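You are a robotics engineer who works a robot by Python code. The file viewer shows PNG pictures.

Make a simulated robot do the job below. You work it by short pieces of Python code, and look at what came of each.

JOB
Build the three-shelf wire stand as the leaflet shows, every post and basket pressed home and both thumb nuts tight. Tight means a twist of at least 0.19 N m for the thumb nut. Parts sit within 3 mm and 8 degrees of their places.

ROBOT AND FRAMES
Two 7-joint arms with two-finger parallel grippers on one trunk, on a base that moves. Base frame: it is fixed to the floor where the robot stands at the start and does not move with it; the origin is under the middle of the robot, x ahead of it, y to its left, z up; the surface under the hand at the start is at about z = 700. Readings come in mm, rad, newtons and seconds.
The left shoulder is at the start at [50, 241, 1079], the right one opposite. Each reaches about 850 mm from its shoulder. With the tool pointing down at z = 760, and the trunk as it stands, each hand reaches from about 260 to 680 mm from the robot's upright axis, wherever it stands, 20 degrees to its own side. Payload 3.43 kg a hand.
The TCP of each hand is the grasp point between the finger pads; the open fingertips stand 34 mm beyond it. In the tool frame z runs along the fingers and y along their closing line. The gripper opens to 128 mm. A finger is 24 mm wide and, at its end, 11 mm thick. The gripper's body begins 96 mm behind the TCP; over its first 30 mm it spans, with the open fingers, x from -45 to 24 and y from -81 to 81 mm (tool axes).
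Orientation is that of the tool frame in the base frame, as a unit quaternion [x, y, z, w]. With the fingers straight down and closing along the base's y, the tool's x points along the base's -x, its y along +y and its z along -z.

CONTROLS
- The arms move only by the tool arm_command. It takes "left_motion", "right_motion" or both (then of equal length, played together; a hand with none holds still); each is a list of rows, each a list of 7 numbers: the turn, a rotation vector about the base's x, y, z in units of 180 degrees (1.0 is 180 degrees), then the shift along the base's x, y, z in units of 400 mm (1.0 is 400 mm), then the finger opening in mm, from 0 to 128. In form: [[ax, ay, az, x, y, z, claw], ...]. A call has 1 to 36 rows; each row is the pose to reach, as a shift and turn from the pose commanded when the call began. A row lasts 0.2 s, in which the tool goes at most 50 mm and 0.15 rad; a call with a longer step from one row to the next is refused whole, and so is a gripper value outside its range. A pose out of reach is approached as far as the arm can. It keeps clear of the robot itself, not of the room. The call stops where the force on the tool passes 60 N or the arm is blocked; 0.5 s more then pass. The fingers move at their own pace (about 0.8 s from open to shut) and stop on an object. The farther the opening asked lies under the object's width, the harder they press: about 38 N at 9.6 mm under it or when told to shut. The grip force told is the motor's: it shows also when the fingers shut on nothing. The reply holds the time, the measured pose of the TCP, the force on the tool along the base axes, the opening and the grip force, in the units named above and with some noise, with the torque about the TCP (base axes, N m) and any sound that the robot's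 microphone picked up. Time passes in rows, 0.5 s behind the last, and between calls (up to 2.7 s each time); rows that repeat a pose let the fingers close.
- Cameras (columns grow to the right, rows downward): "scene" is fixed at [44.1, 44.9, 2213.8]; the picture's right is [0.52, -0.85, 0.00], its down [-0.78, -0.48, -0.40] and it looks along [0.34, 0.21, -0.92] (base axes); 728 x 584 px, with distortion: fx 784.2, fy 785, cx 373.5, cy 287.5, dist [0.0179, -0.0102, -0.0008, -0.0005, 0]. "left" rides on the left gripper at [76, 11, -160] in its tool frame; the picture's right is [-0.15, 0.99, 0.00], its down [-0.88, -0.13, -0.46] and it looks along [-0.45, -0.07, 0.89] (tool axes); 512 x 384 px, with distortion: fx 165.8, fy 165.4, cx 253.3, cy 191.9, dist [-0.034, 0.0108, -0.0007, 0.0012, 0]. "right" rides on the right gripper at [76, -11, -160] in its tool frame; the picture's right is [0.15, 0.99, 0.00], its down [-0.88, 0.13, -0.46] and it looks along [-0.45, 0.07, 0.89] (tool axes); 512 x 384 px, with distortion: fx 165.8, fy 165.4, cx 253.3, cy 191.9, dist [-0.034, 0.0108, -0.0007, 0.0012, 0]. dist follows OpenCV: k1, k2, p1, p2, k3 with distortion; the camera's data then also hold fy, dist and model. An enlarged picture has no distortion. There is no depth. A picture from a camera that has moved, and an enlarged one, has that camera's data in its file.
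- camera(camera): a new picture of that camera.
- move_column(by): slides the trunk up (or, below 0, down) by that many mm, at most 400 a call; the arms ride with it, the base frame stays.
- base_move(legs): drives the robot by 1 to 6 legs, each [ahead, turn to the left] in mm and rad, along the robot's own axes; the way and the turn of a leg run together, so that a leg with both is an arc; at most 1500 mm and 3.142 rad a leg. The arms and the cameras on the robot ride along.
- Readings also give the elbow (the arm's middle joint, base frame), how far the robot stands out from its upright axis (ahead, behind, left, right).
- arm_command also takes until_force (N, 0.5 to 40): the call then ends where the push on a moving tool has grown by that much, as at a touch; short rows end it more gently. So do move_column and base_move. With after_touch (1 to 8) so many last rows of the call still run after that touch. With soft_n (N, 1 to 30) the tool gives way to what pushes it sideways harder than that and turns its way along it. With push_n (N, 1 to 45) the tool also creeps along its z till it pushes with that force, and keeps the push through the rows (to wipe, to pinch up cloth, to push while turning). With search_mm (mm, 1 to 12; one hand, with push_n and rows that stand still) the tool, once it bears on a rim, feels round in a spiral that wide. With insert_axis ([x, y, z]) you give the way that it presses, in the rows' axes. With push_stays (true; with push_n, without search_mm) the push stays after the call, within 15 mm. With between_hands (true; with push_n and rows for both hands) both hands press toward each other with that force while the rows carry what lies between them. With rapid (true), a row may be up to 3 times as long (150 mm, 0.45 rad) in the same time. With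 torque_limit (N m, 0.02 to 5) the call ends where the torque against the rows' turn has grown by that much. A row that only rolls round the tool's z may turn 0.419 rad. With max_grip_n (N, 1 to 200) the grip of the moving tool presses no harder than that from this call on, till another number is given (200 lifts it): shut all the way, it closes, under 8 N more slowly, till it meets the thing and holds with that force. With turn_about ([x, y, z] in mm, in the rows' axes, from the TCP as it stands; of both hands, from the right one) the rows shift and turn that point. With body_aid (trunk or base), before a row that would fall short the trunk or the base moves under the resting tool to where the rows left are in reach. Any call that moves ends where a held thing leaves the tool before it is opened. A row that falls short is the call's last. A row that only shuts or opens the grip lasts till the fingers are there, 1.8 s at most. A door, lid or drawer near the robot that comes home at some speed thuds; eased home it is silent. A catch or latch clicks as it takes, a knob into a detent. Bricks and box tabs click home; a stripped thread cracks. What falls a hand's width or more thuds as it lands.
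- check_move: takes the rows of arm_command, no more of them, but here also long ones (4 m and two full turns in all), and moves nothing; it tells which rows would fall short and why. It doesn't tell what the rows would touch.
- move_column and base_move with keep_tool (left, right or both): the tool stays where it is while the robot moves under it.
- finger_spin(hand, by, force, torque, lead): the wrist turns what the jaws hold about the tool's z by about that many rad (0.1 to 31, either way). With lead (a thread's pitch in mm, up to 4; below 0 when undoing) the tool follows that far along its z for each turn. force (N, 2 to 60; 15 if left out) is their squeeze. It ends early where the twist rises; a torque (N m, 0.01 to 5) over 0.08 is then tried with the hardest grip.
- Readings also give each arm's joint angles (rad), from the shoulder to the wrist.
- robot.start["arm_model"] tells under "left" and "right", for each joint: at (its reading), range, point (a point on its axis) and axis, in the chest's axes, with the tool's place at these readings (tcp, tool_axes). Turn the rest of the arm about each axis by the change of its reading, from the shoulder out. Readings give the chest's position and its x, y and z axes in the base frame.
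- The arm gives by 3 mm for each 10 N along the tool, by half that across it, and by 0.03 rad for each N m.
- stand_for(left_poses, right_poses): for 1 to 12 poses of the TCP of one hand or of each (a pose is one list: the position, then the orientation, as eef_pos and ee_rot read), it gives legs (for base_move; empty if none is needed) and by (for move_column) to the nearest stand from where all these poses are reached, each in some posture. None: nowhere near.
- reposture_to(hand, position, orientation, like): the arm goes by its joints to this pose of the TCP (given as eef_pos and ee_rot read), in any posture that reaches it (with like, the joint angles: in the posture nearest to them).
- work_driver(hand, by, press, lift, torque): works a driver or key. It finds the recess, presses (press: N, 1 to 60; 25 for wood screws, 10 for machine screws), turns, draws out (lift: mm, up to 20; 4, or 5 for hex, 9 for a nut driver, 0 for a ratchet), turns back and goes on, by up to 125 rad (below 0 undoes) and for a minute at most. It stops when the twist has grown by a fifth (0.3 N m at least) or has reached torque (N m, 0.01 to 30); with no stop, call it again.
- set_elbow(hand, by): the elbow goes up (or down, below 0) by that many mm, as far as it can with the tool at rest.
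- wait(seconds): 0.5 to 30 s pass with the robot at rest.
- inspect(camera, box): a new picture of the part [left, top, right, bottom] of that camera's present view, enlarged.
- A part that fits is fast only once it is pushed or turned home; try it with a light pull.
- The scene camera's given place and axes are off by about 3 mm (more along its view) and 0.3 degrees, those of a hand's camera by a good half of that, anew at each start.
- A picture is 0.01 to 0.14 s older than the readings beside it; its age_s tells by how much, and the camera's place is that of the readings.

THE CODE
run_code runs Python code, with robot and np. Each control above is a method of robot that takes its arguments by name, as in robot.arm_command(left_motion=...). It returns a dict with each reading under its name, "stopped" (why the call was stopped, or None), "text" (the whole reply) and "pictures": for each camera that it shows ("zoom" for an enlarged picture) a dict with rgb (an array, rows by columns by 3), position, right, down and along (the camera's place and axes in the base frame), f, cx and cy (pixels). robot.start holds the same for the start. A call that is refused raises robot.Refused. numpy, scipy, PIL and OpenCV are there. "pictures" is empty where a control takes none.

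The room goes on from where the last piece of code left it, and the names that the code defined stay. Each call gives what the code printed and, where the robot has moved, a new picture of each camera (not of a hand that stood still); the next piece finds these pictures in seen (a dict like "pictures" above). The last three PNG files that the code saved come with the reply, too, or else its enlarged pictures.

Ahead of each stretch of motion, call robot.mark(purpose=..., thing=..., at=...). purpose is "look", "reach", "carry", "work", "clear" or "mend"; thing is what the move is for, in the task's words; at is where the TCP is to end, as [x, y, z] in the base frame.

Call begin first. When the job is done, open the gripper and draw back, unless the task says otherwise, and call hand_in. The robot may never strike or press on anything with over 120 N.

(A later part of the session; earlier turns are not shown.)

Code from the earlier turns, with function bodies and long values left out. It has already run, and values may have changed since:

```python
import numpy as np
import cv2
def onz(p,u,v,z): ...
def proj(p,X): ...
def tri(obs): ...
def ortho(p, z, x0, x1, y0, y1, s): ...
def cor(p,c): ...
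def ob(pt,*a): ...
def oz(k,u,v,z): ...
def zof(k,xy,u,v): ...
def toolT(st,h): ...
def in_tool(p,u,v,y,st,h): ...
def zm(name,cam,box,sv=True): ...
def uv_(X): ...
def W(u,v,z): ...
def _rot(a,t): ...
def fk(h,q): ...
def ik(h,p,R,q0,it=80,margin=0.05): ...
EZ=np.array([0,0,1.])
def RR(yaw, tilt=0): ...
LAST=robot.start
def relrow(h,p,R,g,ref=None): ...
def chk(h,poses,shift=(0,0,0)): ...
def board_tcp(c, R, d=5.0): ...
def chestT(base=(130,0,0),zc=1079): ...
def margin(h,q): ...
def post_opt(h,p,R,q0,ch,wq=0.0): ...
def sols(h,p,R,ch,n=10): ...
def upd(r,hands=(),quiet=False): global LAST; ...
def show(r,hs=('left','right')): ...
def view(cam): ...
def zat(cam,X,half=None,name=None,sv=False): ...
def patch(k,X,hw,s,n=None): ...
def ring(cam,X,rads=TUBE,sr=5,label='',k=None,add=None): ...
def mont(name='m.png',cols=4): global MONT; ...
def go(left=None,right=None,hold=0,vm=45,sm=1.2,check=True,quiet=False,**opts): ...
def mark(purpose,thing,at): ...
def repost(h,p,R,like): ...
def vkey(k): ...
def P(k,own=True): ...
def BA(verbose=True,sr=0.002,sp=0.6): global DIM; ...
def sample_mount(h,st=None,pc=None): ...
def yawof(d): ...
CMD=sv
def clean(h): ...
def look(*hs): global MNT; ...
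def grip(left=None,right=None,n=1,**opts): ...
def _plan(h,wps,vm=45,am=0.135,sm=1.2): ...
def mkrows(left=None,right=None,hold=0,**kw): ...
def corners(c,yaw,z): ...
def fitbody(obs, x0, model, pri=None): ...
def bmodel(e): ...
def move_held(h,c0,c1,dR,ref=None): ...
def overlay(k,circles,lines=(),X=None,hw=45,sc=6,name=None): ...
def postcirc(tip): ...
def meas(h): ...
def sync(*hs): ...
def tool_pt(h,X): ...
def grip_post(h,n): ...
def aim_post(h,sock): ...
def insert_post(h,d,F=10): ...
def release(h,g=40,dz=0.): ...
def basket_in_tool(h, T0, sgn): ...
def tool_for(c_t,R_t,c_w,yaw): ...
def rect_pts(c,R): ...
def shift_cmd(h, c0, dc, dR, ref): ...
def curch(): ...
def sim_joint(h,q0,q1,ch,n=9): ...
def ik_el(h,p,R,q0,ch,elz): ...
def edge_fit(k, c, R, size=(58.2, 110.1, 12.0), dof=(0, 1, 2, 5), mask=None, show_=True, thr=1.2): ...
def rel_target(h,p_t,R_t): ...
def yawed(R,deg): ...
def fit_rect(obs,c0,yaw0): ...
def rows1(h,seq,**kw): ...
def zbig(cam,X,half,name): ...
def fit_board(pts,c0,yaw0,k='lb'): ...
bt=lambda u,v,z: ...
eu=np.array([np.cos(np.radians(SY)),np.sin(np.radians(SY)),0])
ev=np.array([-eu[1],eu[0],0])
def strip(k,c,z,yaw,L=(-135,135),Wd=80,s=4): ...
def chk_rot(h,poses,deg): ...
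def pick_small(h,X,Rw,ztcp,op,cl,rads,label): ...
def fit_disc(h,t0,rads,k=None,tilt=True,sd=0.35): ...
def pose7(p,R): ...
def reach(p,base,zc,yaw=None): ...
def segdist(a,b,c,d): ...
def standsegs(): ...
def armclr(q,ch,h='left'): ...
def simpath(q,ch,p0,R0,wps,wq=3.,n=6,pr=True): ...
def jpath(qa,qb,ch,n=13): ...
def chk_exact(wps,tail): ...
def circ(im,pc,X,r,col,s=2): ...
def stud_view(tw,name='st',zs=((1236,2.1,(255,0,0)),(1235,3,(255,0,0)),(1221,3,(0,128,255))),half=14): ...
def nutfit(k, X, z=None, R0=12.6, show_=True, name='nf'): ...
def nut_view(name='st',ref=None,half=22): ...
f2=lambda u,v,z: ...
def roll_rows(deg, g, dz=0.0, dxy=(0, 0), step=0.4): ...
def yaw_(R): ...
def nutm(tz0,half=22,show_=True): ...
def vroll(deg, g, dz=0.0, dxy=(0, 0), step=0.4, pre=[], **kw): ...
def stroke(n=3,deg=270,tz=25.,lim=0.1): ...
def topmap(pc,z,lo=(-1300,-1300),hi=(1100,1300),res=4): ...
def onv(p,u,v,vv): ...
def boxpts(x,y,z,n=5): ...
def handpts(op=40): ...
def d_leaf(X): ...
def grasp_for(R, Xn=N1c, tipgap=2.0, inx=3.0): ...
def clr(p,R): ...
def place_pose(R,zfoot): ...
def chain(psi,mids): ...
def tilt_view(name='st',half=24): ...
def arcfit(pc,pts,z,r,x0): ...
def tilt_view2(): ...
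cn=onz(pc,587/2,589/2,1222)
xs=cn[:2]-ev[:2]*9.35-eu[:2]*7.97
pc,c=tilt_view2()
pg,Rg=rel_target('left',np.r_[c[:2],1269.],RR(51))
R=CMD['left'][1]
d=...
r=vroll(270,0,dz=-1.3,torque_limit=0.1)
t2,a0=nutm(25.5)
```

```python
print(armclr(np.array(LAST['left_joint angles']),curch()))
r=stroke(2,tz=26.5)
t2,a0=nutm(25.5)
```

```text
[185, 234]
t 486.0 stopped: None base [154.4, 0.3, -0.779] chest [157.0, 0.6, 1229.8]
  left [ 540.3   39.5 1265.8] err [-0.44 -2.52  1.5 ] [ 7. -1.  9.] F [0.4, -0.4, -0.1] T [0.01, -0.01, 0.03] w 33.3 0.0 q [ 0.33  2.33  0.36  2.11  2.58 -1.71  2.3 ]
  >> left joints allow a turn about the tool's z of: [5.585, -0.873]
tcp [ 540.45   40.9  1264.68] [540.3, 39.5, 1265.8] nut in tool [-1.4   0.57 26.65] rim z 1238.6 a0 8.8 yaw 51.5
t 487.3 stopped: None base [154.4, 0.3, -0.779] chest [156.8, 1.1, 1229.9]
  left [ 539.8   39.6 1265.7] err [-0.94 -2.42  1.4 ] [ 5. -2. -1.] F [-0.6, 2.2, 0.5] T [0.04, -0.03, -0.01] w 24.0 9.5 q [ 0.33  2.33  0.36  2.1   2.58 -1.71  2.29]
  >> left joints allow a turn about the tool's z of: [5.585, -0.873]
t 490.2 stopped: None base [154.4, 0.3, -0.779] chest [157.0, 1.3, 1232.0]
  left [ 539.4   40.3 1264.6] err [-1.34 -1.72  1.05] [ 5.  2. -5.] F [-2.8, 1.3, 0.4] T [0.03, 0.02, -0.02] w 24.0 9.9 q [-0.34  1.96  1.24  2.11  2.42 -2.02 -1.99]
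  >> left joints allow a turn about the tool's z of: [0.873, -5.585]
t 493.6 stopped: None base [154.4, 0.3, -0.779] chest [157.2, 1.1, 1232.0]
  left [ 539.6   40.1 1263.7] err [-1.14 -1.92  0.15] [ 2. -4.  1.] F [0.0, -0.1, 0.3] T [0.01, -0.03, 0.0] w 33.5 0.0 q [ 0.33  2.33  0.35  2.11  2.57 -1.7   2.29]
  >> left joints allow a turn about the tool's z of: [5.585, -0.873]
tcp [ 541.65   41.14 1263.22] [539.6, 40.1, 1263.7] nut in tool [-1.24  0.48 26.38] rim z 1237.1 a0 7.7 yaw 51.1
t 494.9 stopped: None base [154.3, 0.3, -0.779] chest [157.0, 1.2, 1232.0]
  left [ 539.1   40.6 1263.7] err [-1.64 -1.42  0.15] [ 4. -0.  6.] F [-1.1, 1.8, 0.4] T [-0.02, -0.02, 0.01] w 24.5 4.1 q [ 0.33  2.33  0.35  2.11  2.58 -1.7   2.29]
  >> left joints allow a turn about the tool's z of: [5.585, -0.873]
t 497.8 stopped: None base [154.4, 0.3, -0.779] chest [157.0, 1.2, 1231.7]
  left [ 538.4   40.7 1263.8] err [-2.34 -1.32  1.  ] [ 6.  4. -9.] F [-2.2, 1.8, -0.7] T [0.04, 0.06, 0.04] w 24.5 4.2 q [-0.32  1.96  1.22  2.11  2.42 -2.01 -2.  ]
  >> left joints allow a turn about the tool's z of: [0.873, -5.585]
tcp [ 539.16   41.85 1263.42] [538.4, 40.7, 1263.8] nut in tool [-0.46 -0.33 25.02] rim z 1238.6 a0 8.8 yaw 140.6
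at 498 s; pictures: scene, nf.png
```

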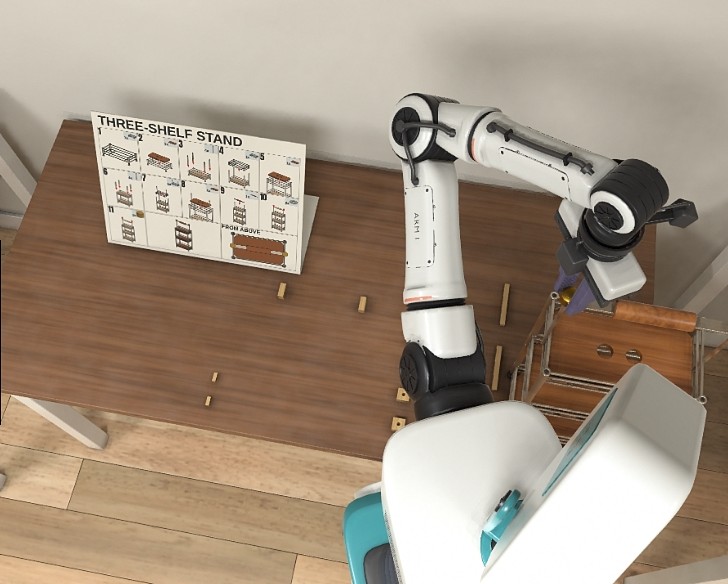

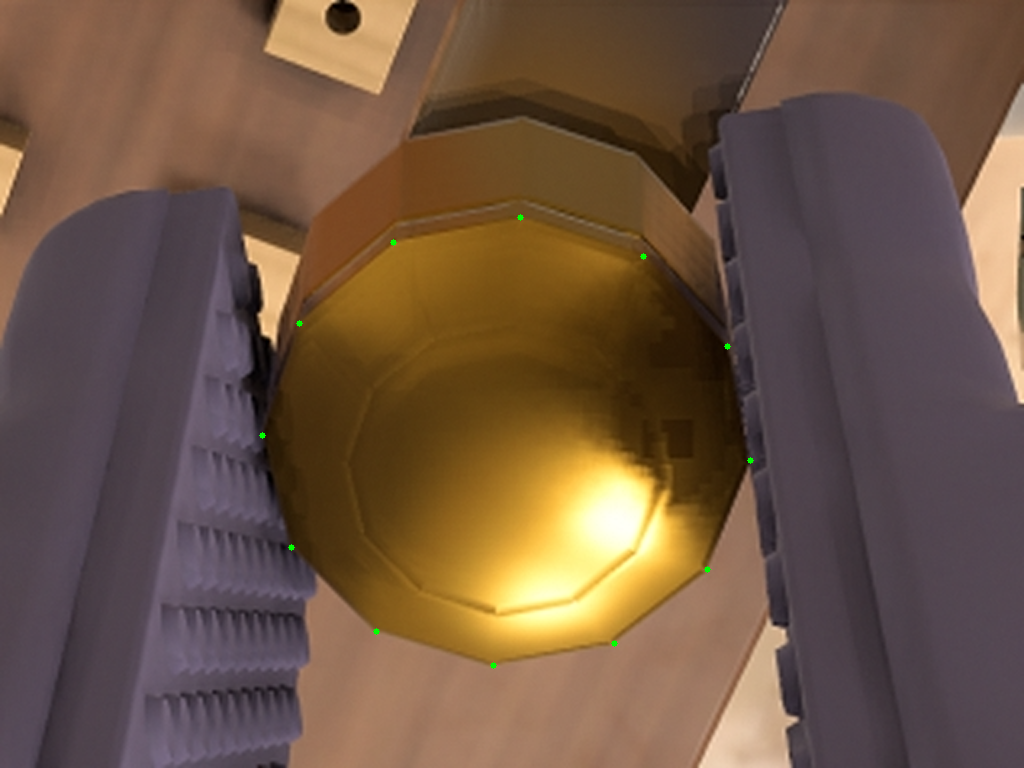

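```python
def stroke(n=3,deg=270,tz=25.,lim=0.1,dxy=(0,0)):
    for i in range(n):
        r=vroll(-deg,33,pre=[[0,0,0,0,0,0,33.]],dxy=dxy if i==0 else (0,0))
        t2,a0=nutm(tz,show_=False)
        d=CMD['left'][1]@np.array([t2[0]*0.3,t2[1]*0.7,0])
        if abs(t2[1])>1.1 or abs(t2[0])>2.5: rows1('left',[d,d])
        r=grip(left=0,max_grip_n=7)
        if 'heard' in r['text']: return r
        r=vroll(deg,0,dz=-deg/360,torque_limit=lim)
        if r['stopped'] or 'heard' in r['text']: return r
    return r
r=stroke(3,tz=26,dxy=(-0.5,0.5))
t2,a0=nutm(25)
```

```text
t 501.3 stopped: None base [154.4, 0.3, -0.779] chest [157.0, 0.9, 1232.0]
  left [ 538.9   41.1 1263.4] err [-1.34 -1.42  0.6 ] [ 5. -2.  6.] F [-1.0, -0.2, 0.8] T [-0.02, -0.03, -0.02] w 33.5 0.1 q [ 0.33  2.33  0.35  2.12  2.57 -1.7   2.3 ]
  >> left joints allow a turn about the tool's z of: [5.585, -0.873]
tcp [ 540.06   42.8  1263.84] [538.9, 41.1, 1263.4] nut in tool [-0.08 -0.04 26.12] rim z 1237.5 a0 7.8 yaw 51.3
t 503.4 stopped: None base [154.4, 0.3, -0.779] chest [157.3, 1.0, 1231.9]
  left [ 539.3   40.9 1262.3] err [-0.94 -1.62 -0.5 ] [ 3. -5.  6.] F [-0.3, 0.0, 0.0] T [-0.01, 0.02, 0.04] w 24.4 7.6 q [ 0.34  2.33  0.35  2.12  2.57 -1.7   2.3 ]
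  >> left joints allow a turn about the tool's z of: [5.585, -0.873]
t 506.3 stopped: None base [154.4, 0.3, -0.779] chest [157.4, -0.5, 1231.4]
  left [ 538.1   40.5 1262.8] err [-2.14 -2.02  0.75] [ 5.  2. -0.] F [-1.4, 1.1, -0.9] T [-0.01, 0.05, 0.04] w 24.5 7.5 q [-0.32  1.96  1.22  2.11  2.42 -2.01 -2.  ]
  >> left joints allow a turn about the tool's z of: [0.873, -5.585]
t 509.8 stopped: None base [154.4, 0.3, -0.779] chest [157.9, -0.5, 1231.7]
  left [ 538.2   41.  1263.2] err [-2.04 -1.52  1.15] [2. 1. 8.] F [0.0, 0.0, 0.5] T [-0.01, 0.02, 0.0] w 33.3 0.0 q [ 0.34  2.34  0.34  2.12  2.58 -1.69  2.29]
  >> left joints allow a turn about the tool's z of: [5.585, -0.873]
tcp [ 539.81   42.66 1262.59] [538.2, 41.0, 1263.2] nut in tool [-0.74 -0.83 26.42] rim z 1236.5 a0 8.1 yaw 51.4
t 511.3 stopped: None base [154.4, 0.3, -0.779] chest [158.2, -0.5, 1231.7]
  left [ 539.6   41.  1262.3] err [-0.64 -1.52  0.25] [ 3. -1.  3.] F [0.8, 0.1, 0.2] T [0.02, 0.01, -0.02] w 24.4 5.9 q [ 0.34  2.34  0.34  2.12  2.58 -1.69  2.29]
  >> left joints allow a turn about the tool's z of: [5.585, -0.873]
t 514.2 stopped: None base [154.4, 0.3, -0.779] chest [157.9, -0.2, 1232.0]
  left [ 538.4   39.5 1261.5] err [-1.84 -3.02  0.2 ] [ 1.  4. -3.] F [-1.8, 1.3, -0.5] T [0.01, 0.05, 0.01] w 24.4 5.5 q [-0.34  1.96  1.23  2.12  2.42 -2.01 -1.99]
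  >> left joints allow a turn about the tool's z of: [0.873, -5.585]
t 517.5 stopped: None base [154.4, 0.3, -0.779] chest [157.9, -0.6, 1232.0]
  left [ 538.4   39.1 1261.7] err [-1.84 -3.42  0.4 ] [ 4. -3.  3.] F [-1.0, -0.1, -0.3] T [0.02, 0.01, -0.01] w 33.3 0.0 q [ 0.34  2.33  0.35  2.12  2.57 -1.7   2.3 ]
  >> left joints allow a turn about the tool's z of: [5.585, -0.873]
tcp [ 539.22   42.85 1262.2 ] [538.4, 39.1, 1261.7] nut in tool [-1.27 -0.58 26.32] rim z 1235.6 a0 7.7 yaw 51.2
t 519.4 stopped: None base [154.4, 0.3, -0.779] chest [158.1, -0.4, 1232.0]
  left [ 538.5   39.2 1261. ] err [-1.74 -3.32 -0.3 ] [ 3. -1.  3.] F [0.2, 0.1, -0.2] T [0.01, 0.0, -0.02] w 24.2 8.0 q [ 0.34  2.33  0.34  2.12  2.57 -1.69  2.3 ]
  >> left joints allow a turn about the tool's z of: [5.585, -0.873]
t 520.5 stopped: stopped in row 3 (left hand): the torque grew by the amount asked; the commanded pose is now the measured one base [154.4, 0.3, -0.779] chest [158.1, -0.5, 1232.0]
  left [ 538.5   40.4 1260.4] err [0. 0. 0.] [0. 0. 0.] F [0.0, -0.5, 0.4] T [0.01, -0.01, -0.03] w 24.3 7.8 q [ 0.22  2.17  0.55  2.13  2.5  -1.8   1.68]
  >> left joints allow a turn about the tool's z of: [4.887, -1.571]
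  >> stopped in row 3 (left hand): the torque grew by the amount asked; the commanded pose is now the measured one
tcp [ 539.06   42.55 1260.65] [538.5, 40.4, 1260.4] nut in tool [-2.01 -0.43 26.31] rim z 1234.2 a0 21.9 yaw 7.1
at 521 s; pictures: scene, left, nf.png
```

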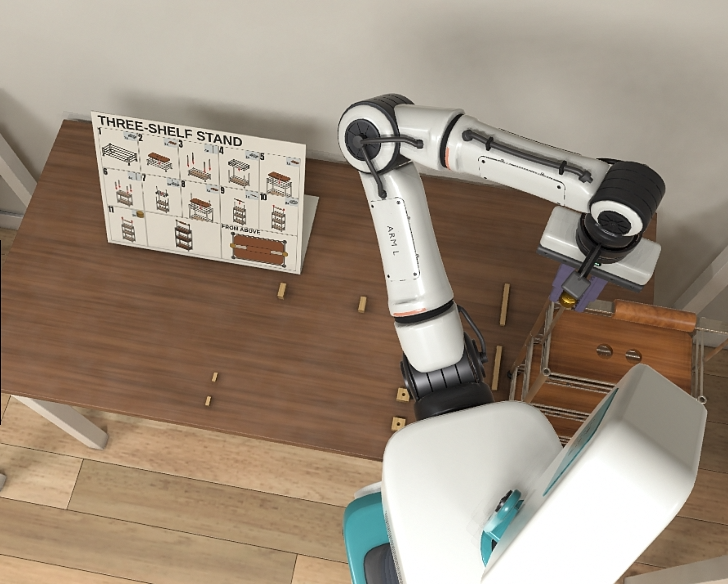

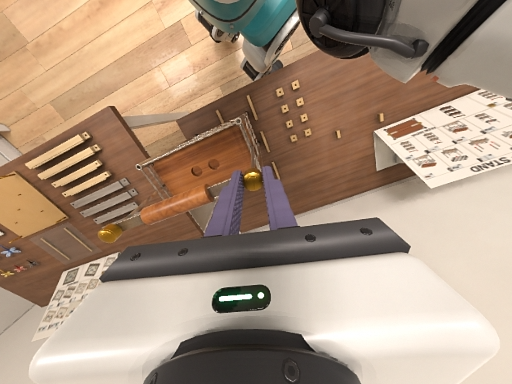

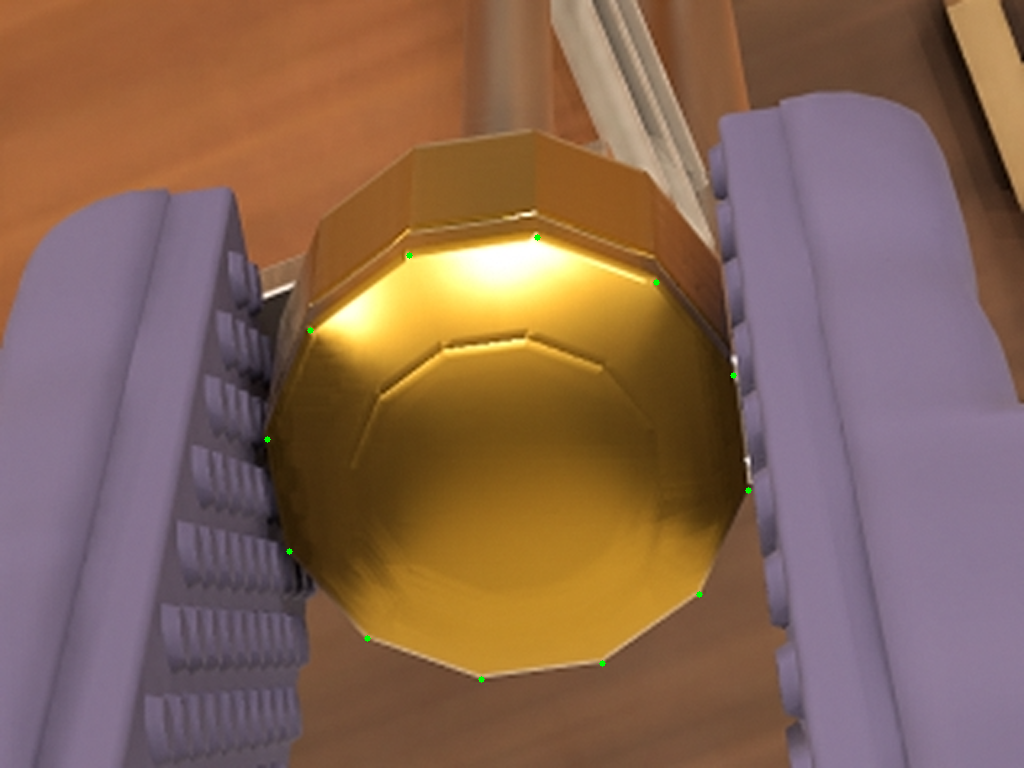

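```python
r=robot.arm_command(left_motion=[[0,0,0,0,0,-0.8/400,0.]],max_grip_n=24); CMD['left'][0]=CMD['left'][0]-EZ*0.8; upd(r,quiet=True); show(r,['left'])
y0=yaw_(toolT(r,'left')[1]); a_0=a0
r=vroll(160,0,dz=-0.5,step=np.radians(6.5),torque_limit=0.33)
print('turned',(y0-yaw_(toolT(r,'left')[1]))%360)
t2,a0=nutm(25.5); print('nut turned mod 30',(a_0-a0)%30)
```

```text
t 521.2 stopped: None base [154.4, 0.3, -0.779] chest [158.3, -0.4, 1231.9]
  left [ 538.6   40.3 1260.5] err [ 0.1 -0.1  0.9] [0. 0. 0.] F [-0.6, 0.3, -6.4] T [-0.02, -0.02, -0.01] w 23.9 21.5 q [ 0.22  2.17  0.55  2.13  2.5  -1.8   1.68]
  >> left joints allow a turn about the tool's z of: [4.887, -1.571]
t 527.7 stopped: stopped in row 16 (left hand): the torque grew by the amount asked; the commanded pose is now the measured one base [154.4, 0.3, -0.779] chest [158.0, -0.3, 1231.2]
  left [ 538.9   40.8 1260.5] err [0. 0. 0.] [0. 0. 0.] F [-0.1, 1.2, 0.5] T [-0.01, 0.0, -0.17] w 24.4 21.3 q [-0.04  2.02  0.88  2.12  2.44 -1.92  0.21]
  >> left joints allow a turn about the tool's z of: [3.316, -3.316]
  >> stopped in row 16 (left hand): the torque grew by the amount asked; the commanded pose is now the measured one
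turned 93.62365804123846
tcp [ 539.27   41.82 1261.29] [538.9, 40.8, 1260.5] nut in tool [-1.2  -0.37 24.71] rim z 1236.2 a0 18.5 yaw -86.4
nut turned mod 30 3.380456748476881
at 528 s; pictures: scene, left, nf.png
```

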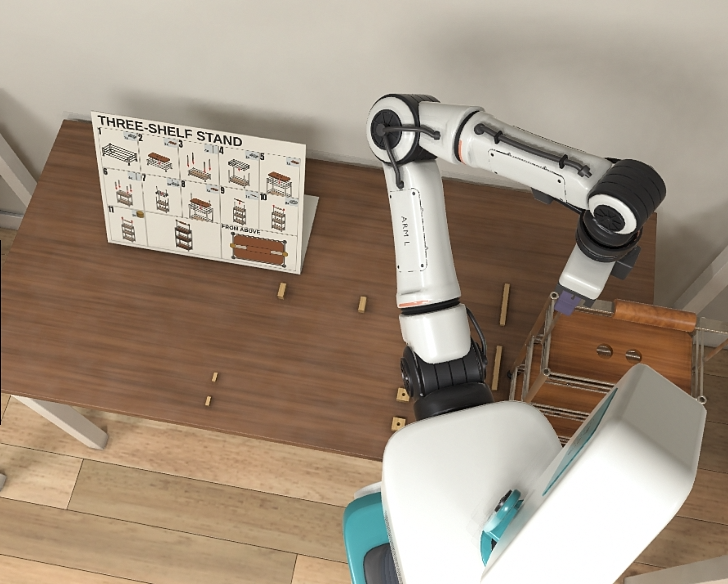

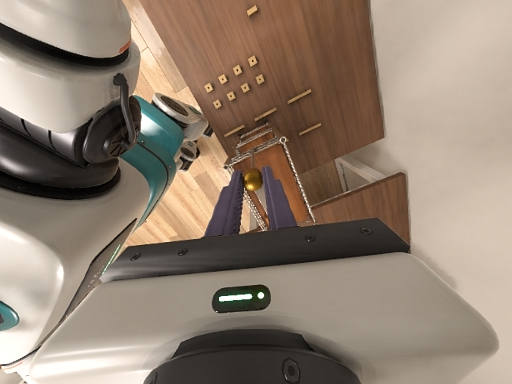

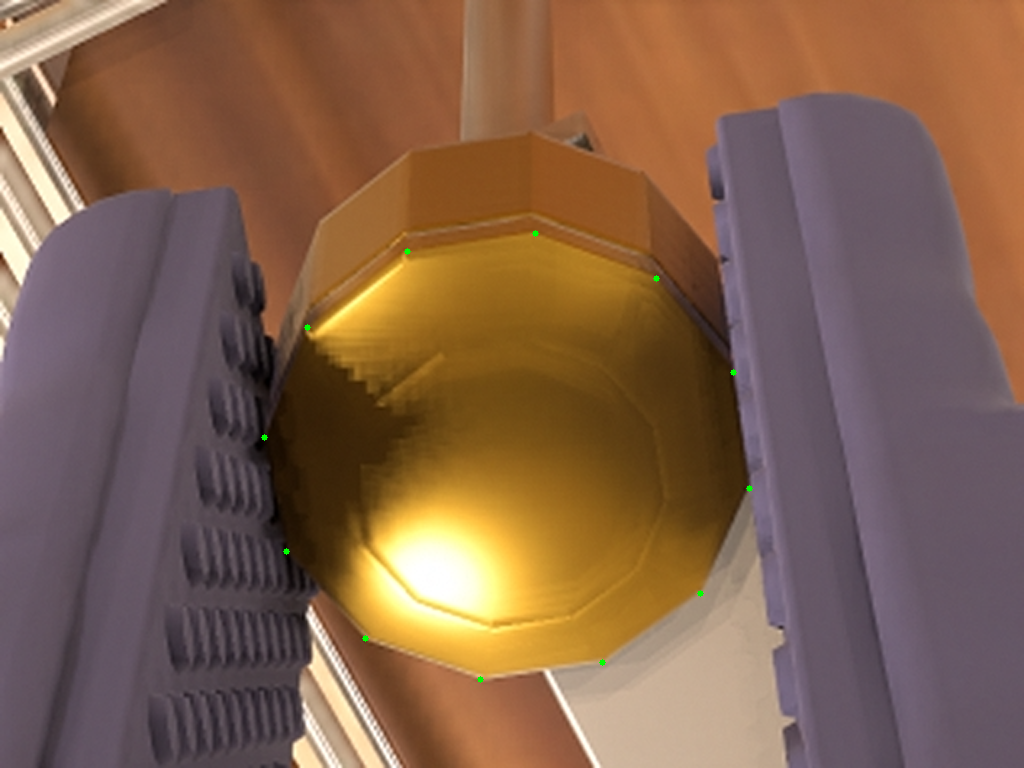

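```python
a_0=a0
r=vroll(15,0,dz=-1.5,step=np.radians(2.2),torque_limit=0.6)
t2,a0=nutm(25,show_=False); print('nut turned',(a_0-a0)%30)
```

```text
t 529.9 stopped: None base [154.4, 0.3, -0.779] chest [158.0, -0.4, 1231.2]
  left [ 538.9   40.1 1260.8] err [ 0.  -0.7  1.8] [ 0.  0. 21.] F [0.2, -0.5, 0.4] T [0.0, 0.03, 0.18] w 24.2 23.6 q [-0.07  2.01  0.92  2.12  2.44 -1.93 -0.02]
  >> left joints allow a turn about the tool's z of: [2.967, -3.491]
tcp [ 539.09   41.21 1261.64] [538.9, 40.1, 1260.8] nut in tool [-0.59 -0.38 25.48] rim z 1235.7 a0 15.7 yaw -100.4
nut turned 2.8040755663918144
at 530 s; pictures: scene, left, 1364_zoom.png
```

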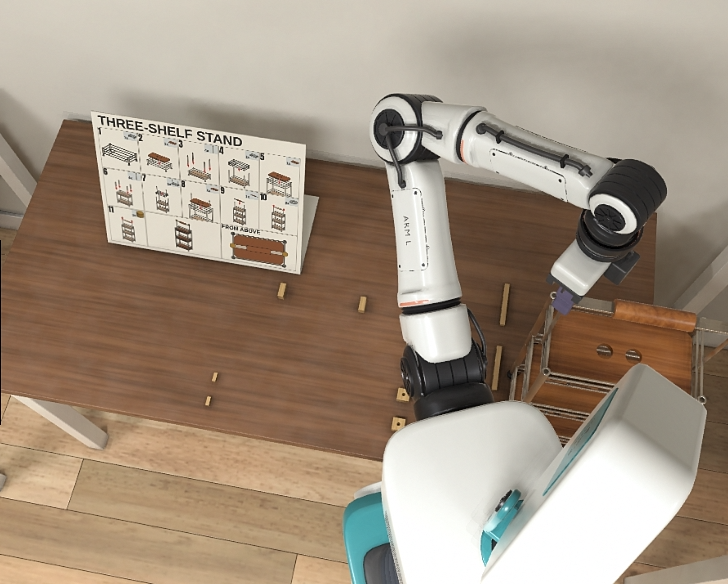

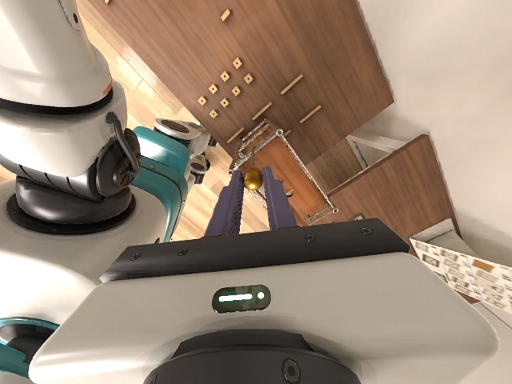

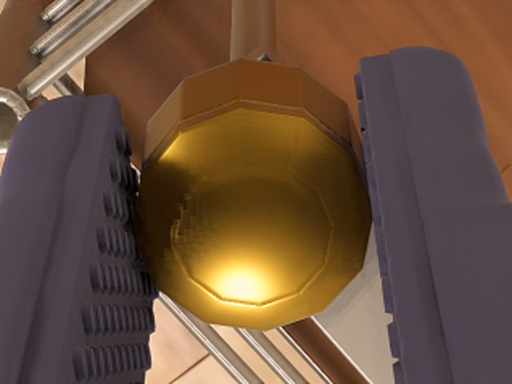

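```python
r=grip(left=0,max_grip_n=200,n=2); T0=r['left_torque'][2]
t2,a_0=nutm(25,show_=False)
r=vroll(6,0,dz=-0.5,step=np.radians(1.0),torque_limit=max(0.08,0.36-T0))
t2,a0=nutm(25,show_=False); print('nut turned',(a_0-a0+15)%30-15)
```

```text
t 530.9 stopped: None base [154.4, 0.3, -0.779] chest [157.5, -0.5, 1231.1]
  left [ 538.9   40.1 1260.8] err [ 0.  -0.7  1.8] [ 0.  0. 11.] F [-0.3, 0.1, -3.3] T [-0.03, -0.05, 0.09] w 24.1 37.0 q [-0.07  2.01  0.92  2.12  2.44 -1.93 -0.02]
  >> left joints allow a turn about the tool's z of: [2.967, -3.491]
tcp [ 538.46   41.39 1262.35] [538.9, 40.1, 1260.8] nut in tool [-0.53 -0.39 25.36] rim z 1236.2 a0 17.0 yaw -100.7
t 533.4 stopped: None base [154.4, 0.3, -0.779] chest [157.6, -0.6, 1231.1]
  left [ 538.9   40.3 1260.9] err [ 0.  -0.5  2.4] [ 2.  2. 19.] F [0.8, -0.9, 0.0] T [0.03, 0.01, 0.25] w 24.2 37.0 q [-0.08  2.    0.93  2.12  2.44 -1.94 -0.12]
  >> left joints allow a turn about the tool's z of: [2.967, -3.665]
tcp [ 539.36   41.33 1261.57] [538.9, 40.3, 1260.9] nut in tool [-0.58 -0.39 25.42] rim z 1235.8 a0 13.8 yaw -106.5
nut turned 3.1112986085029988
at 533 s; pictures: scene, left, 1368_zoom.png, 1372_zoom.png
```

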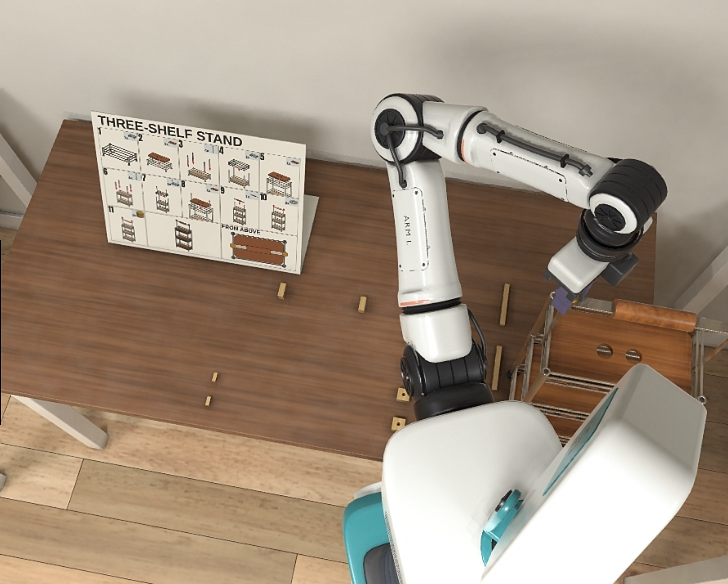

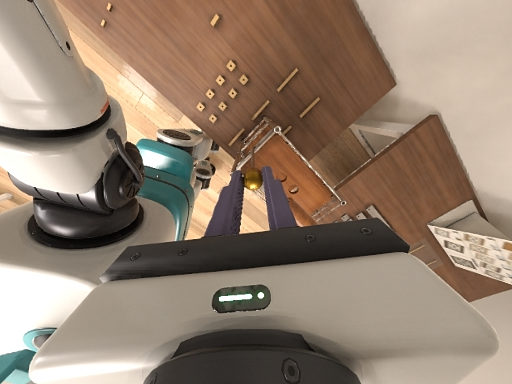

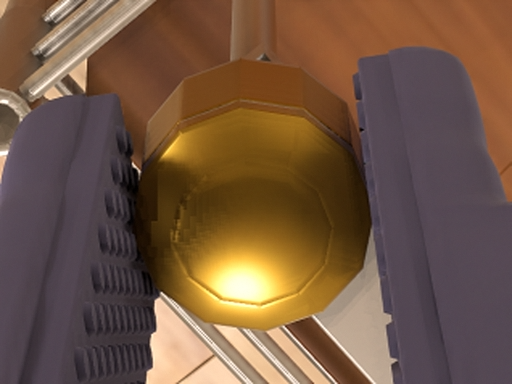

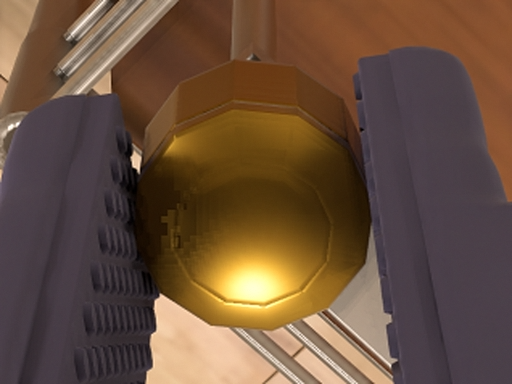

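```python
BOX=[490,288,611,385]
def shot(name,sv=False):
    look('scene'); return zm(name,'scene',BOX,sv=sv)['rgb'].astype(np.uint8)
A0=shot('j0',True)
mark('work','basket',CMD['left'][0]-EZ*2)
ax_=CMD['left'][1][:,2]
rows=[[*[float(x) for x in ax_*(-4.)/180],0,0,0,0.]]*8
r=robot.arm_command(left_motion=rows,push_n=25); upd(r,('left',),quiet=True); show(r,['left']); print(r['left_mean force'])
A1=shot('j1',True)
```

```text
t 535.2 stopped: None base [154.4, 0.3, -0.779] chest [156.6, -0.7, 1230.7]
  left [ 538.1   40.3 1260.1] err [0. 0. 0.] [0. 0. 0.] F [1.4, -0.9, 24.6] T [0.03, -0.02, -0.02] w 24.1 36.8 q [-0.07  2.    0.92  2.13  2.44 -1.93 -0.06]
  >> left joints allow a turn about the tool's z of: [2.967, -3.491]
  >> heard: pop
[1.6, -0.44, 22.91]
at 535 s; pictures: scene, left, j0.png, j1.png
```

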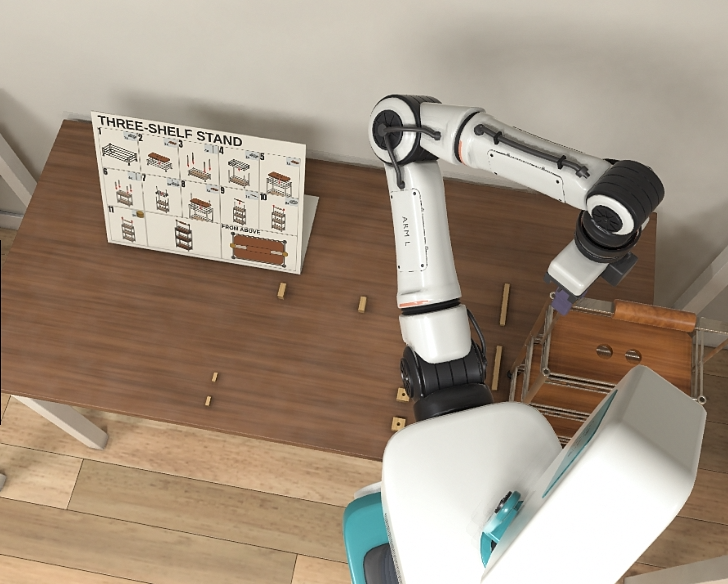

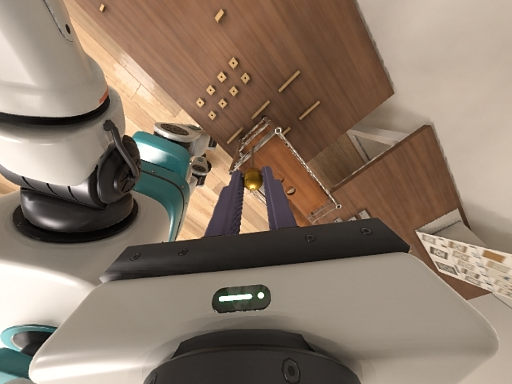

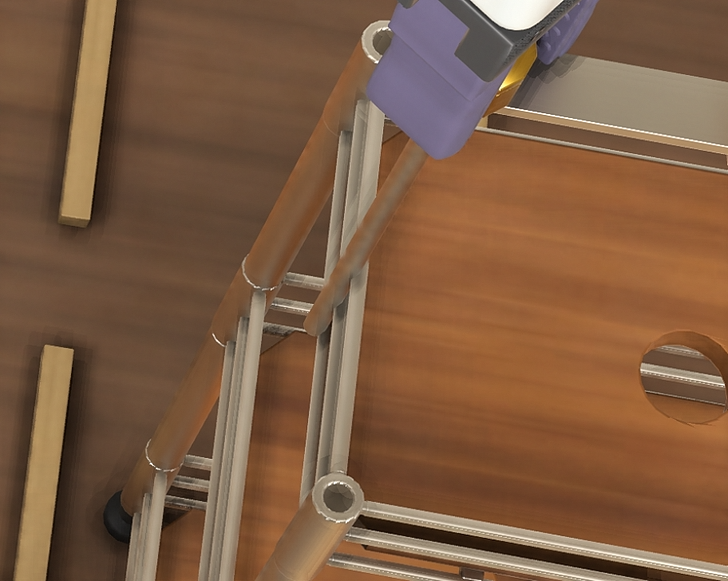

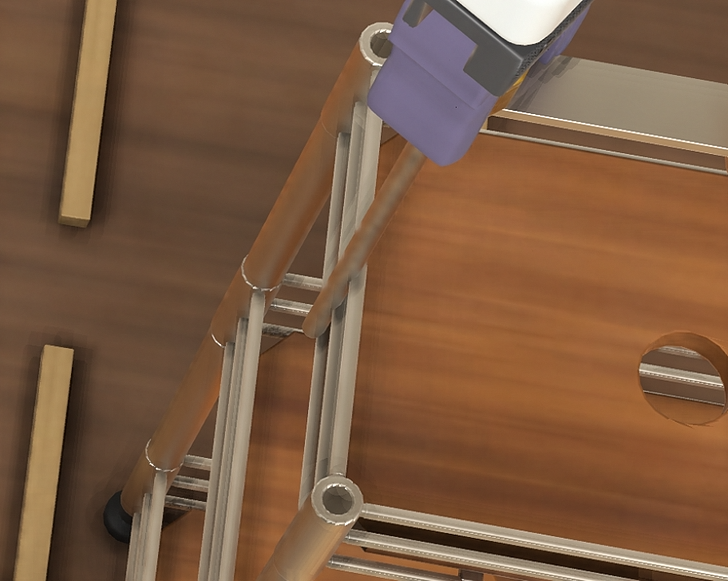

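```python
PATCH={'top':(338,500,34),'topboard':(684,378,44),'upost':(298,188,30),'mid':(262,285,26),'mid2':(226,340,18),'lpost':(190,392,24),'bot':(163,462,24),'foot':(118,518,22),'table':(76,215,22)}
def shifts(A,B):
    a=cv2.cvtColor(A,cv2.COLOR_RGB2GRAY).astype(np.float32); b=cv2.cvtColor(B,cv2.COLOR_RGB2GRAY).astype(np.float32); out={}
    for n,(x,y,h) in PATCH.items():
        m=16; t=a[y-h:y+h,x-h:min(x+h,728-m)]; s=b[y-h-m:y+h+m,x-h-m:min(x+h,728-m)+m]
        t=cv2.resize(t,None,fx=4,fy=4,interpolation=cv2.INTER_CUBIC); s=cv2.resize(s,None,fx=4,fy=4,interpolation=cv2.INTER_CUBIC)
        c_=cv2.matchTemplate(s,t,cv2.TM_CCOEFF_NORMED); j=np.unravel_index(c_.argmax(),c_.shape); out[n]=(j[1]/4-m,j[0]/4-m)
    return ' '.join(f'{n}({v[0]:+.1f},{v[1]:+.1f})' for n,v in out.items())
print(shifts(A0,A1))
mark('mend','basket',CMD['left'][0]+EZ*5)
for i in range(5):
    r=rows1('left',[(0,0,1.25),(0,0,2.5),(0,0,2.5),(0,0,2.5)]); A=shot('j2',True); print('   meanF',r.get('left_mean force'),shifts(A0,A))
    if r['left_wrist_force'][2]<-9 or 'heard' in r['text'] or r['left_eef_pos'][2]>1264.5: break
```

```text
top(-0.8,+2.2) topboard(-1.8,+0.0) upost(+0.0,-1.0) mid(-0.8,+0.8) mid2(-0.8,+0.8) lpost(+0.0,-0.2) bot(+0.0,+0.0) foot(+0.0,+0.0) table(+0.0,+0.0)
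t 536.1 stopped: None base [154.4, 0.3, -0.779] chest [156.8, -0.8, 1230.6]
  left [ 538.2   40.4 1260.1] err [ 0.1  0.1 -2.5] [0. 0. 0.] F [1.7, -1.0, 20.1] T [0.01, 0.0, -0.08] w 24.1 37.0 q [-0.06  2.    0.92  2.13  2.44 -1.93 -0.06]
  >> left joints allow a turn about the tool's z of: [2.967, -3.491]
   meanF [1.05, -1.2, 19.52] top(-1.0,+2.0) topboard(-1.8,+0.0) upost(-1.0,+0.5) mid(-1.0,+0.8) mid2(-0.8,+0.8) lpost(+0.2,-0.8) bot(+0.0,+0.0) foot(+0.0,+0.0) table(+0.0,+0.0)
t 537.0 stopped: None base [154.4, 0.3, -0.779] chest [157.0, -0.5, 1230.6]
  left [ 538.6   40.3 1260.1] err [ 0.5  0.  -5. ] [0. 0. 0.] F [-0.8, 0.1, 12.2] T [-0.11, -0.06, -0.02] w 24.1 37.2 q [-0.07  2.    0.92  2.12  2.44 -1.93 -0.07]
  >> left joints allow a turn about the tool's z of: [2.967, -3.491]
   meanF [-0.4, 0.1, 11.08] top(-0.2,+1.0) topboard(+0.0,+0.0) upost(-0.2,+0.0) mid(-0.2,+0.2) mid2(-0.2,+0.2) lpost(+0.0,+0.0) bot(+0.0,+0.0) foot(+0.0,+0.0) table(+0.0,+0.0)
t 537.9 stopped: None base [154.4, 0.3, -0.779] chest [156.2, -0.3, 1231.3]
  left [ 538.9   40.3 1260.1] err [ 0.8  0.  -7.5] [ 2.  1. -2.] F [-1.4, -0.5, 3.5] T [-0.14, -0.1, -0.03] w 24.1 37.2 q [-0.06  2.    0.92  2.12  2.44 -1.93 -0.07]
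  >> left joints allow a turn about the tool's z of: [2.967, -3.491]
   meanF [-1.4, -1.25, 3.35] top(-0.5,+0.0) topboard(+0.8,+0.0) upost(+0.0,-0.8) mid(-0.2,+0.0) mid2(-0.2,+0.0) lpost(+0.0,-0.2) bot(+0.0,+0.0) foot(+0.0,+0.0) table(+0.0,+0.0)
t 539.3 stopped: None base [154.4, 0.3, -0.779] chest [156.4, -0.2, 1231.4]
  left [ 539.5   39.1 1260.6] err [ 1.4 -1.2 -9.5] [ 2.  1. -0.] F [-2.7, -0.3, 1.8] T [-0.14, -0.07, -0.04] w 24.1 37.3 q [-0.06  2.    0.92  2.12  2.44 -1.93 -0.07]
  >> left joints allow a turn about the tool's z of: [2.967, -3.491]
   meanF [-1.05, -0.92, -0.16] top(-1.2,-1.0) topboard(+1.0,+0.0) upost(+0.0,-1.0) mid(-0.2,+0.0) mid2(-0.2,+0.0) lpost(+0.0,-0.2) bot(+0.0,+0.0) foot(+0.0,+0.0) table(+0.0,+0.0)
t 540.2 stopped: None base [154.4, 0.3, -0.779] chest [158.0, -1.3, 1231.5]
  left [ 539.4   39.3 1260.6] err [  1.3  -1.  -12. ] [4. 1. 0.] F [0.0, -1.6, -2.2] T [-0.11, -0.11, -0.02] w 24.1 37.2 q [-0.06  2.    0.92  2.12  2.44 -1.93 -0.06]
  >> left joints allow a turn about the tool's z of: [2.967, -3.491]
   meanF [0.32, -1.39, -1.77] top(-2.5,-1.8) topboard(+0.5,+0.0) upost(-1.0,+0.2) mid(-0.8,+0.0) mid2(-0.8,+0.0) lpost(-0.2,+0.0) bot(+0.0,+0.0) foot(+0.0,+0.0) table(+0.0,+0.0)
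at 540 s; pictures: scene, j2.png
```

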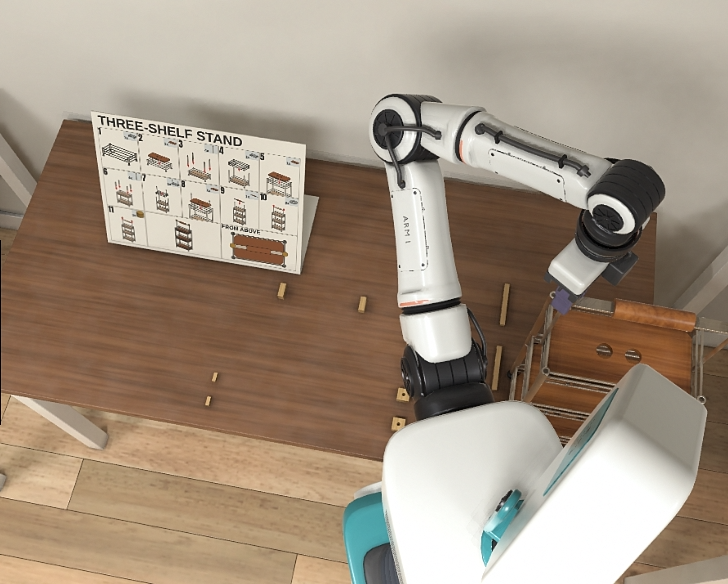

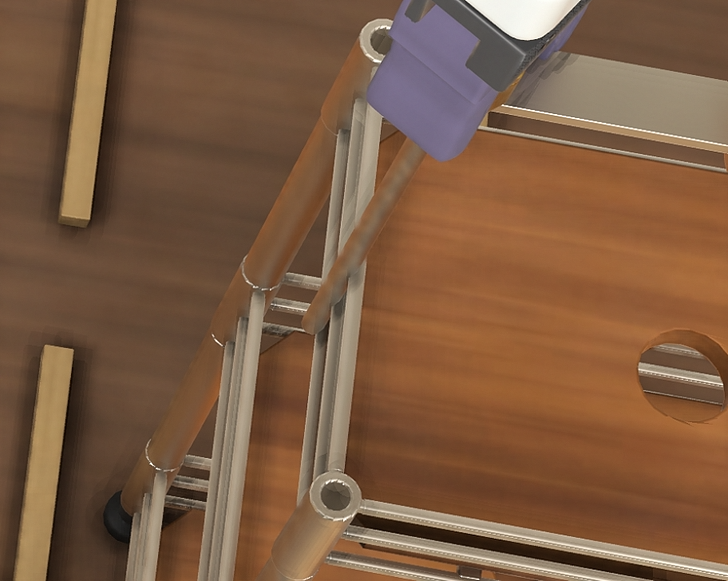

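```python
for i in range(2):
    r=rows1('left',[(0,0,1.),(0,0,2.),(0,0,2.),(0,0,2.)]); A=shot('j2',True); print('   meanF',r.get('left_mean force'),shifts(A0,A))
    if r['left_wrist_force'][2]<-9 or 'heard' in r['text'] or r['left_eef_pos'][2]>1262.5: break
```

```text
t 541.2 stopped: None base [154.4, 0.3, -0.779] chest [158.1, -1.4, 1231.5]
  left [ 541.    40.7 1261.9] err [  2.9   0.4 -12.7] [ 8.  6. -2.] F [-0.1, -2.8, -4.8] T [-0.05, -0.01, -0.01] w 24.1 37.7 q [-0.06  2.01  0.92  2.12  2.44 -1.94 -0.07]
  >> left joints allow a turn about the tool's z of: [2.967, -3.491]
   meanF [-0.33, -1.73, -4.79] top(-0.5,-5.5) topboard(+1.8,+0.0) upost(-0.8,+0.0) mid(-0.5,+0.0) mid2(-0.5,+0.0) lpost(+0.0,-0.2) bot(+0.0,+0.0) foot(+0.0,+0.0) table(+0.0,+0.0)
t 542.0 stopped: None base [154.4, 0.3, -0.779] chest [158.4, -1.6, 1231.5]
  left [ 540.    40.7 1263.1] err [  1.9   0.4 -13.5] [11.  9.  1.] F [0.8, -3.2, -8.0] T [0.08, 0.04, 0.01] w 24.1 37.0 q [-0.06  2.02  0.92  2.11  2.45 -1.94 -0.07]
  >> left joints allow a turn about the tool's z of: [2.967, -3.491]
   meanF [0.64, -3.69, -7.56] top(-1.2,-3.8) topboard(+0.0,+0.0) upost(-1.0,-0.8) mid(-1.0,+0.0) mid2(-1.0,+0.0) lpost(-0.2,-0.2) bot(+0.0,+0.0) foot(+0.0,+0.0) table(+0.0,+0.0)
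at 542 s; pictures: scene, j2.png
```

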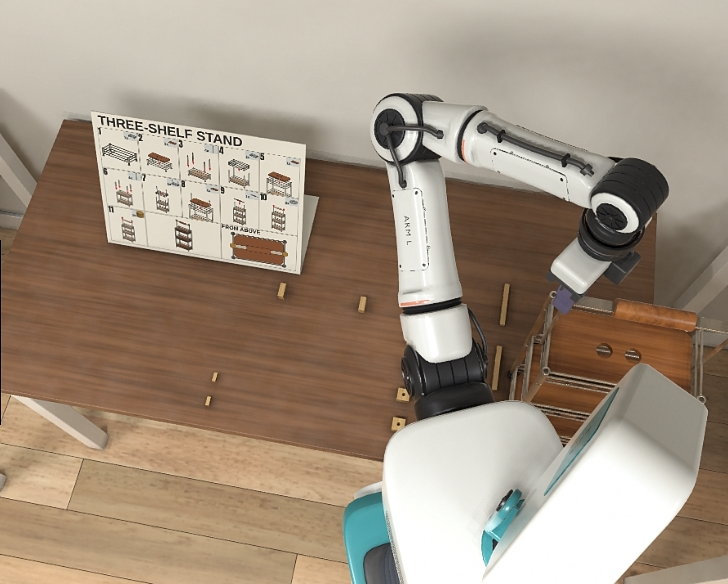

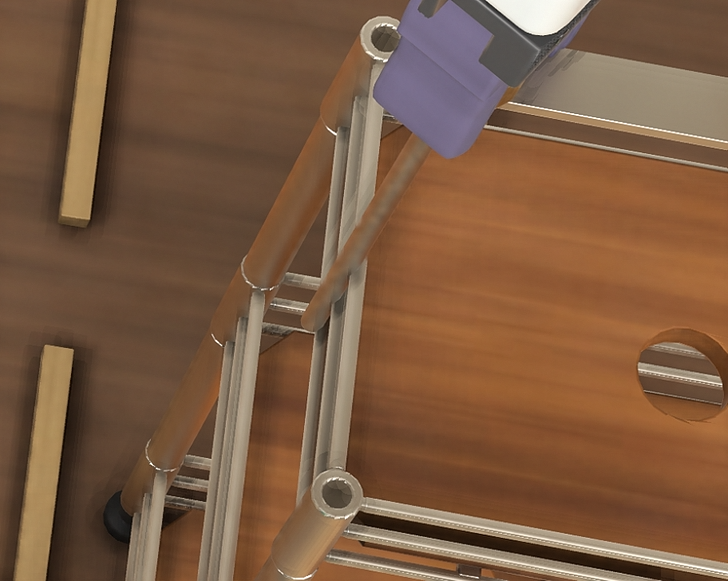

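```python
mark('mend','basket',np.array(LAST['left_eef_pos'])-EZ*3)
for i in range(4):
    r=rows1('left',[(0,0,-1.25),(0,0,-2.5),(0,0,-2.5)]); A=shot('j2',True); print('   meanF',r.get('left_mean force'),shifts(A0,A))
    if r['left_wrist_force'][2]>9 or 'heard' in r['text']: break
```

```text
t 542.7 stopped: None base [154.4, 0.3, -0.779] chest [158.0, -1.2, 1231.6]
  left [ 540.1   41.  1262.3] err [  2.    0.7 -11.8] [8. 6. 1.] F [-0.4, -2.9, -5.1] T [-0.01, -0.03, 0.0] w 24.1 37.1 q [-0.06  2.01  0.92  2.12  2.44 -1.93 -0.07]
  >> left joints allow a turn about the tool's z of: [2.967, -3.491]
   meanF None top(-1.5,-3.5) topboard(+0.5,+0.0) upost(-1.0,-0.5) mid(-1.0,+0.0) mid2(-0.8,+0.0) lpost(+0.0,-0.5) bot(+0.0,+0.0) foot(+0.0,-0.2) table(+0.0,+0.0)
t 543.4 stopped: None base [154.4, 0.3, -0.779] chest [157.8, -0.8, 1231.6]
  left [ 539.9   41.3 1260.6] err [  1.8   1.  -11. ] [4. 1. 0.] F [-0.9, 1.7, 0.5] T [-0.13, -0.14, -0.03] w 24.1 37.5 q [-0.06  2.01  0.92  2.12  2.44 -1.93 -0.07]
  >> left joints allow a turn about the tool's z of: [2.967, -3.491]
   meanF None top(-3.2,-1.8) topboard(-3.8,-0.8) upost(-1.0,+0.8) mid(-0.5,+0.0) mid2(-0.5,+0.0) lpost(+0.0,-0.2) bot(+0.0,+0.0) foot(+0.0,-0.2) table(+0.0,+0.0)
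t 544.1 stopped: None base [154.4, 0.3, -0.779] chest [157.3, 1.2, 1231.1]
  left [ 539.6   41.3 1260.5] err [ 1.5  1.  -8.6] [4. 1. 1.] F [0.2, 1.4, 5.2] T [-0.02, -0.08, 0.0] w 24.1 37.4 q [-0.06  2.    0.91  2.12  2.44 -1.93 -0.07]
  >> left joints allow a turn about the tool's z of: [2.967, -3.491]
   meanF None top(-3.2,-1.2) topboard(-0.5,+0.0) upost(-0.8,+0.8) mid(-0.5,+0.2) mid2(-0.5,+0.2) lpost(+0.0,-0.2) bot(+0.0,+0.0) foot(+0.0,-0.2) table(+0.0,+0.0)
t 544.8 stopped: None base [154.4, 0.3, -0.779] chest [157.1, 1.2, 1231.1]
  left [ 539.5   41.2 1260.5] err [ 1.4  0.9 -6.1] [4. 1. 1.] F [0.9, 1.8, 10.1] T [-0.02, -0.02, -0.01] w 24.1 37.5 q [-0.06  2.    0.91  2.12  2.44 -1.93 -0.06]
  >> left joints allow a turn about the tool's z of: [2.967, -3.491]
   meanF None top(-3.0,-0.5) topboard(-1.8,+0.0) upost(-1.0,+1.2) mid(-0.8,+0.5) mid2(-0.5,+0.5) lpost(+0.0,+0.0) bot(+0.0,+0.0) foot(+0.0,-0.2) table(+0.0,+0.0)
at 545 s; pictures: scene, j2.png
```

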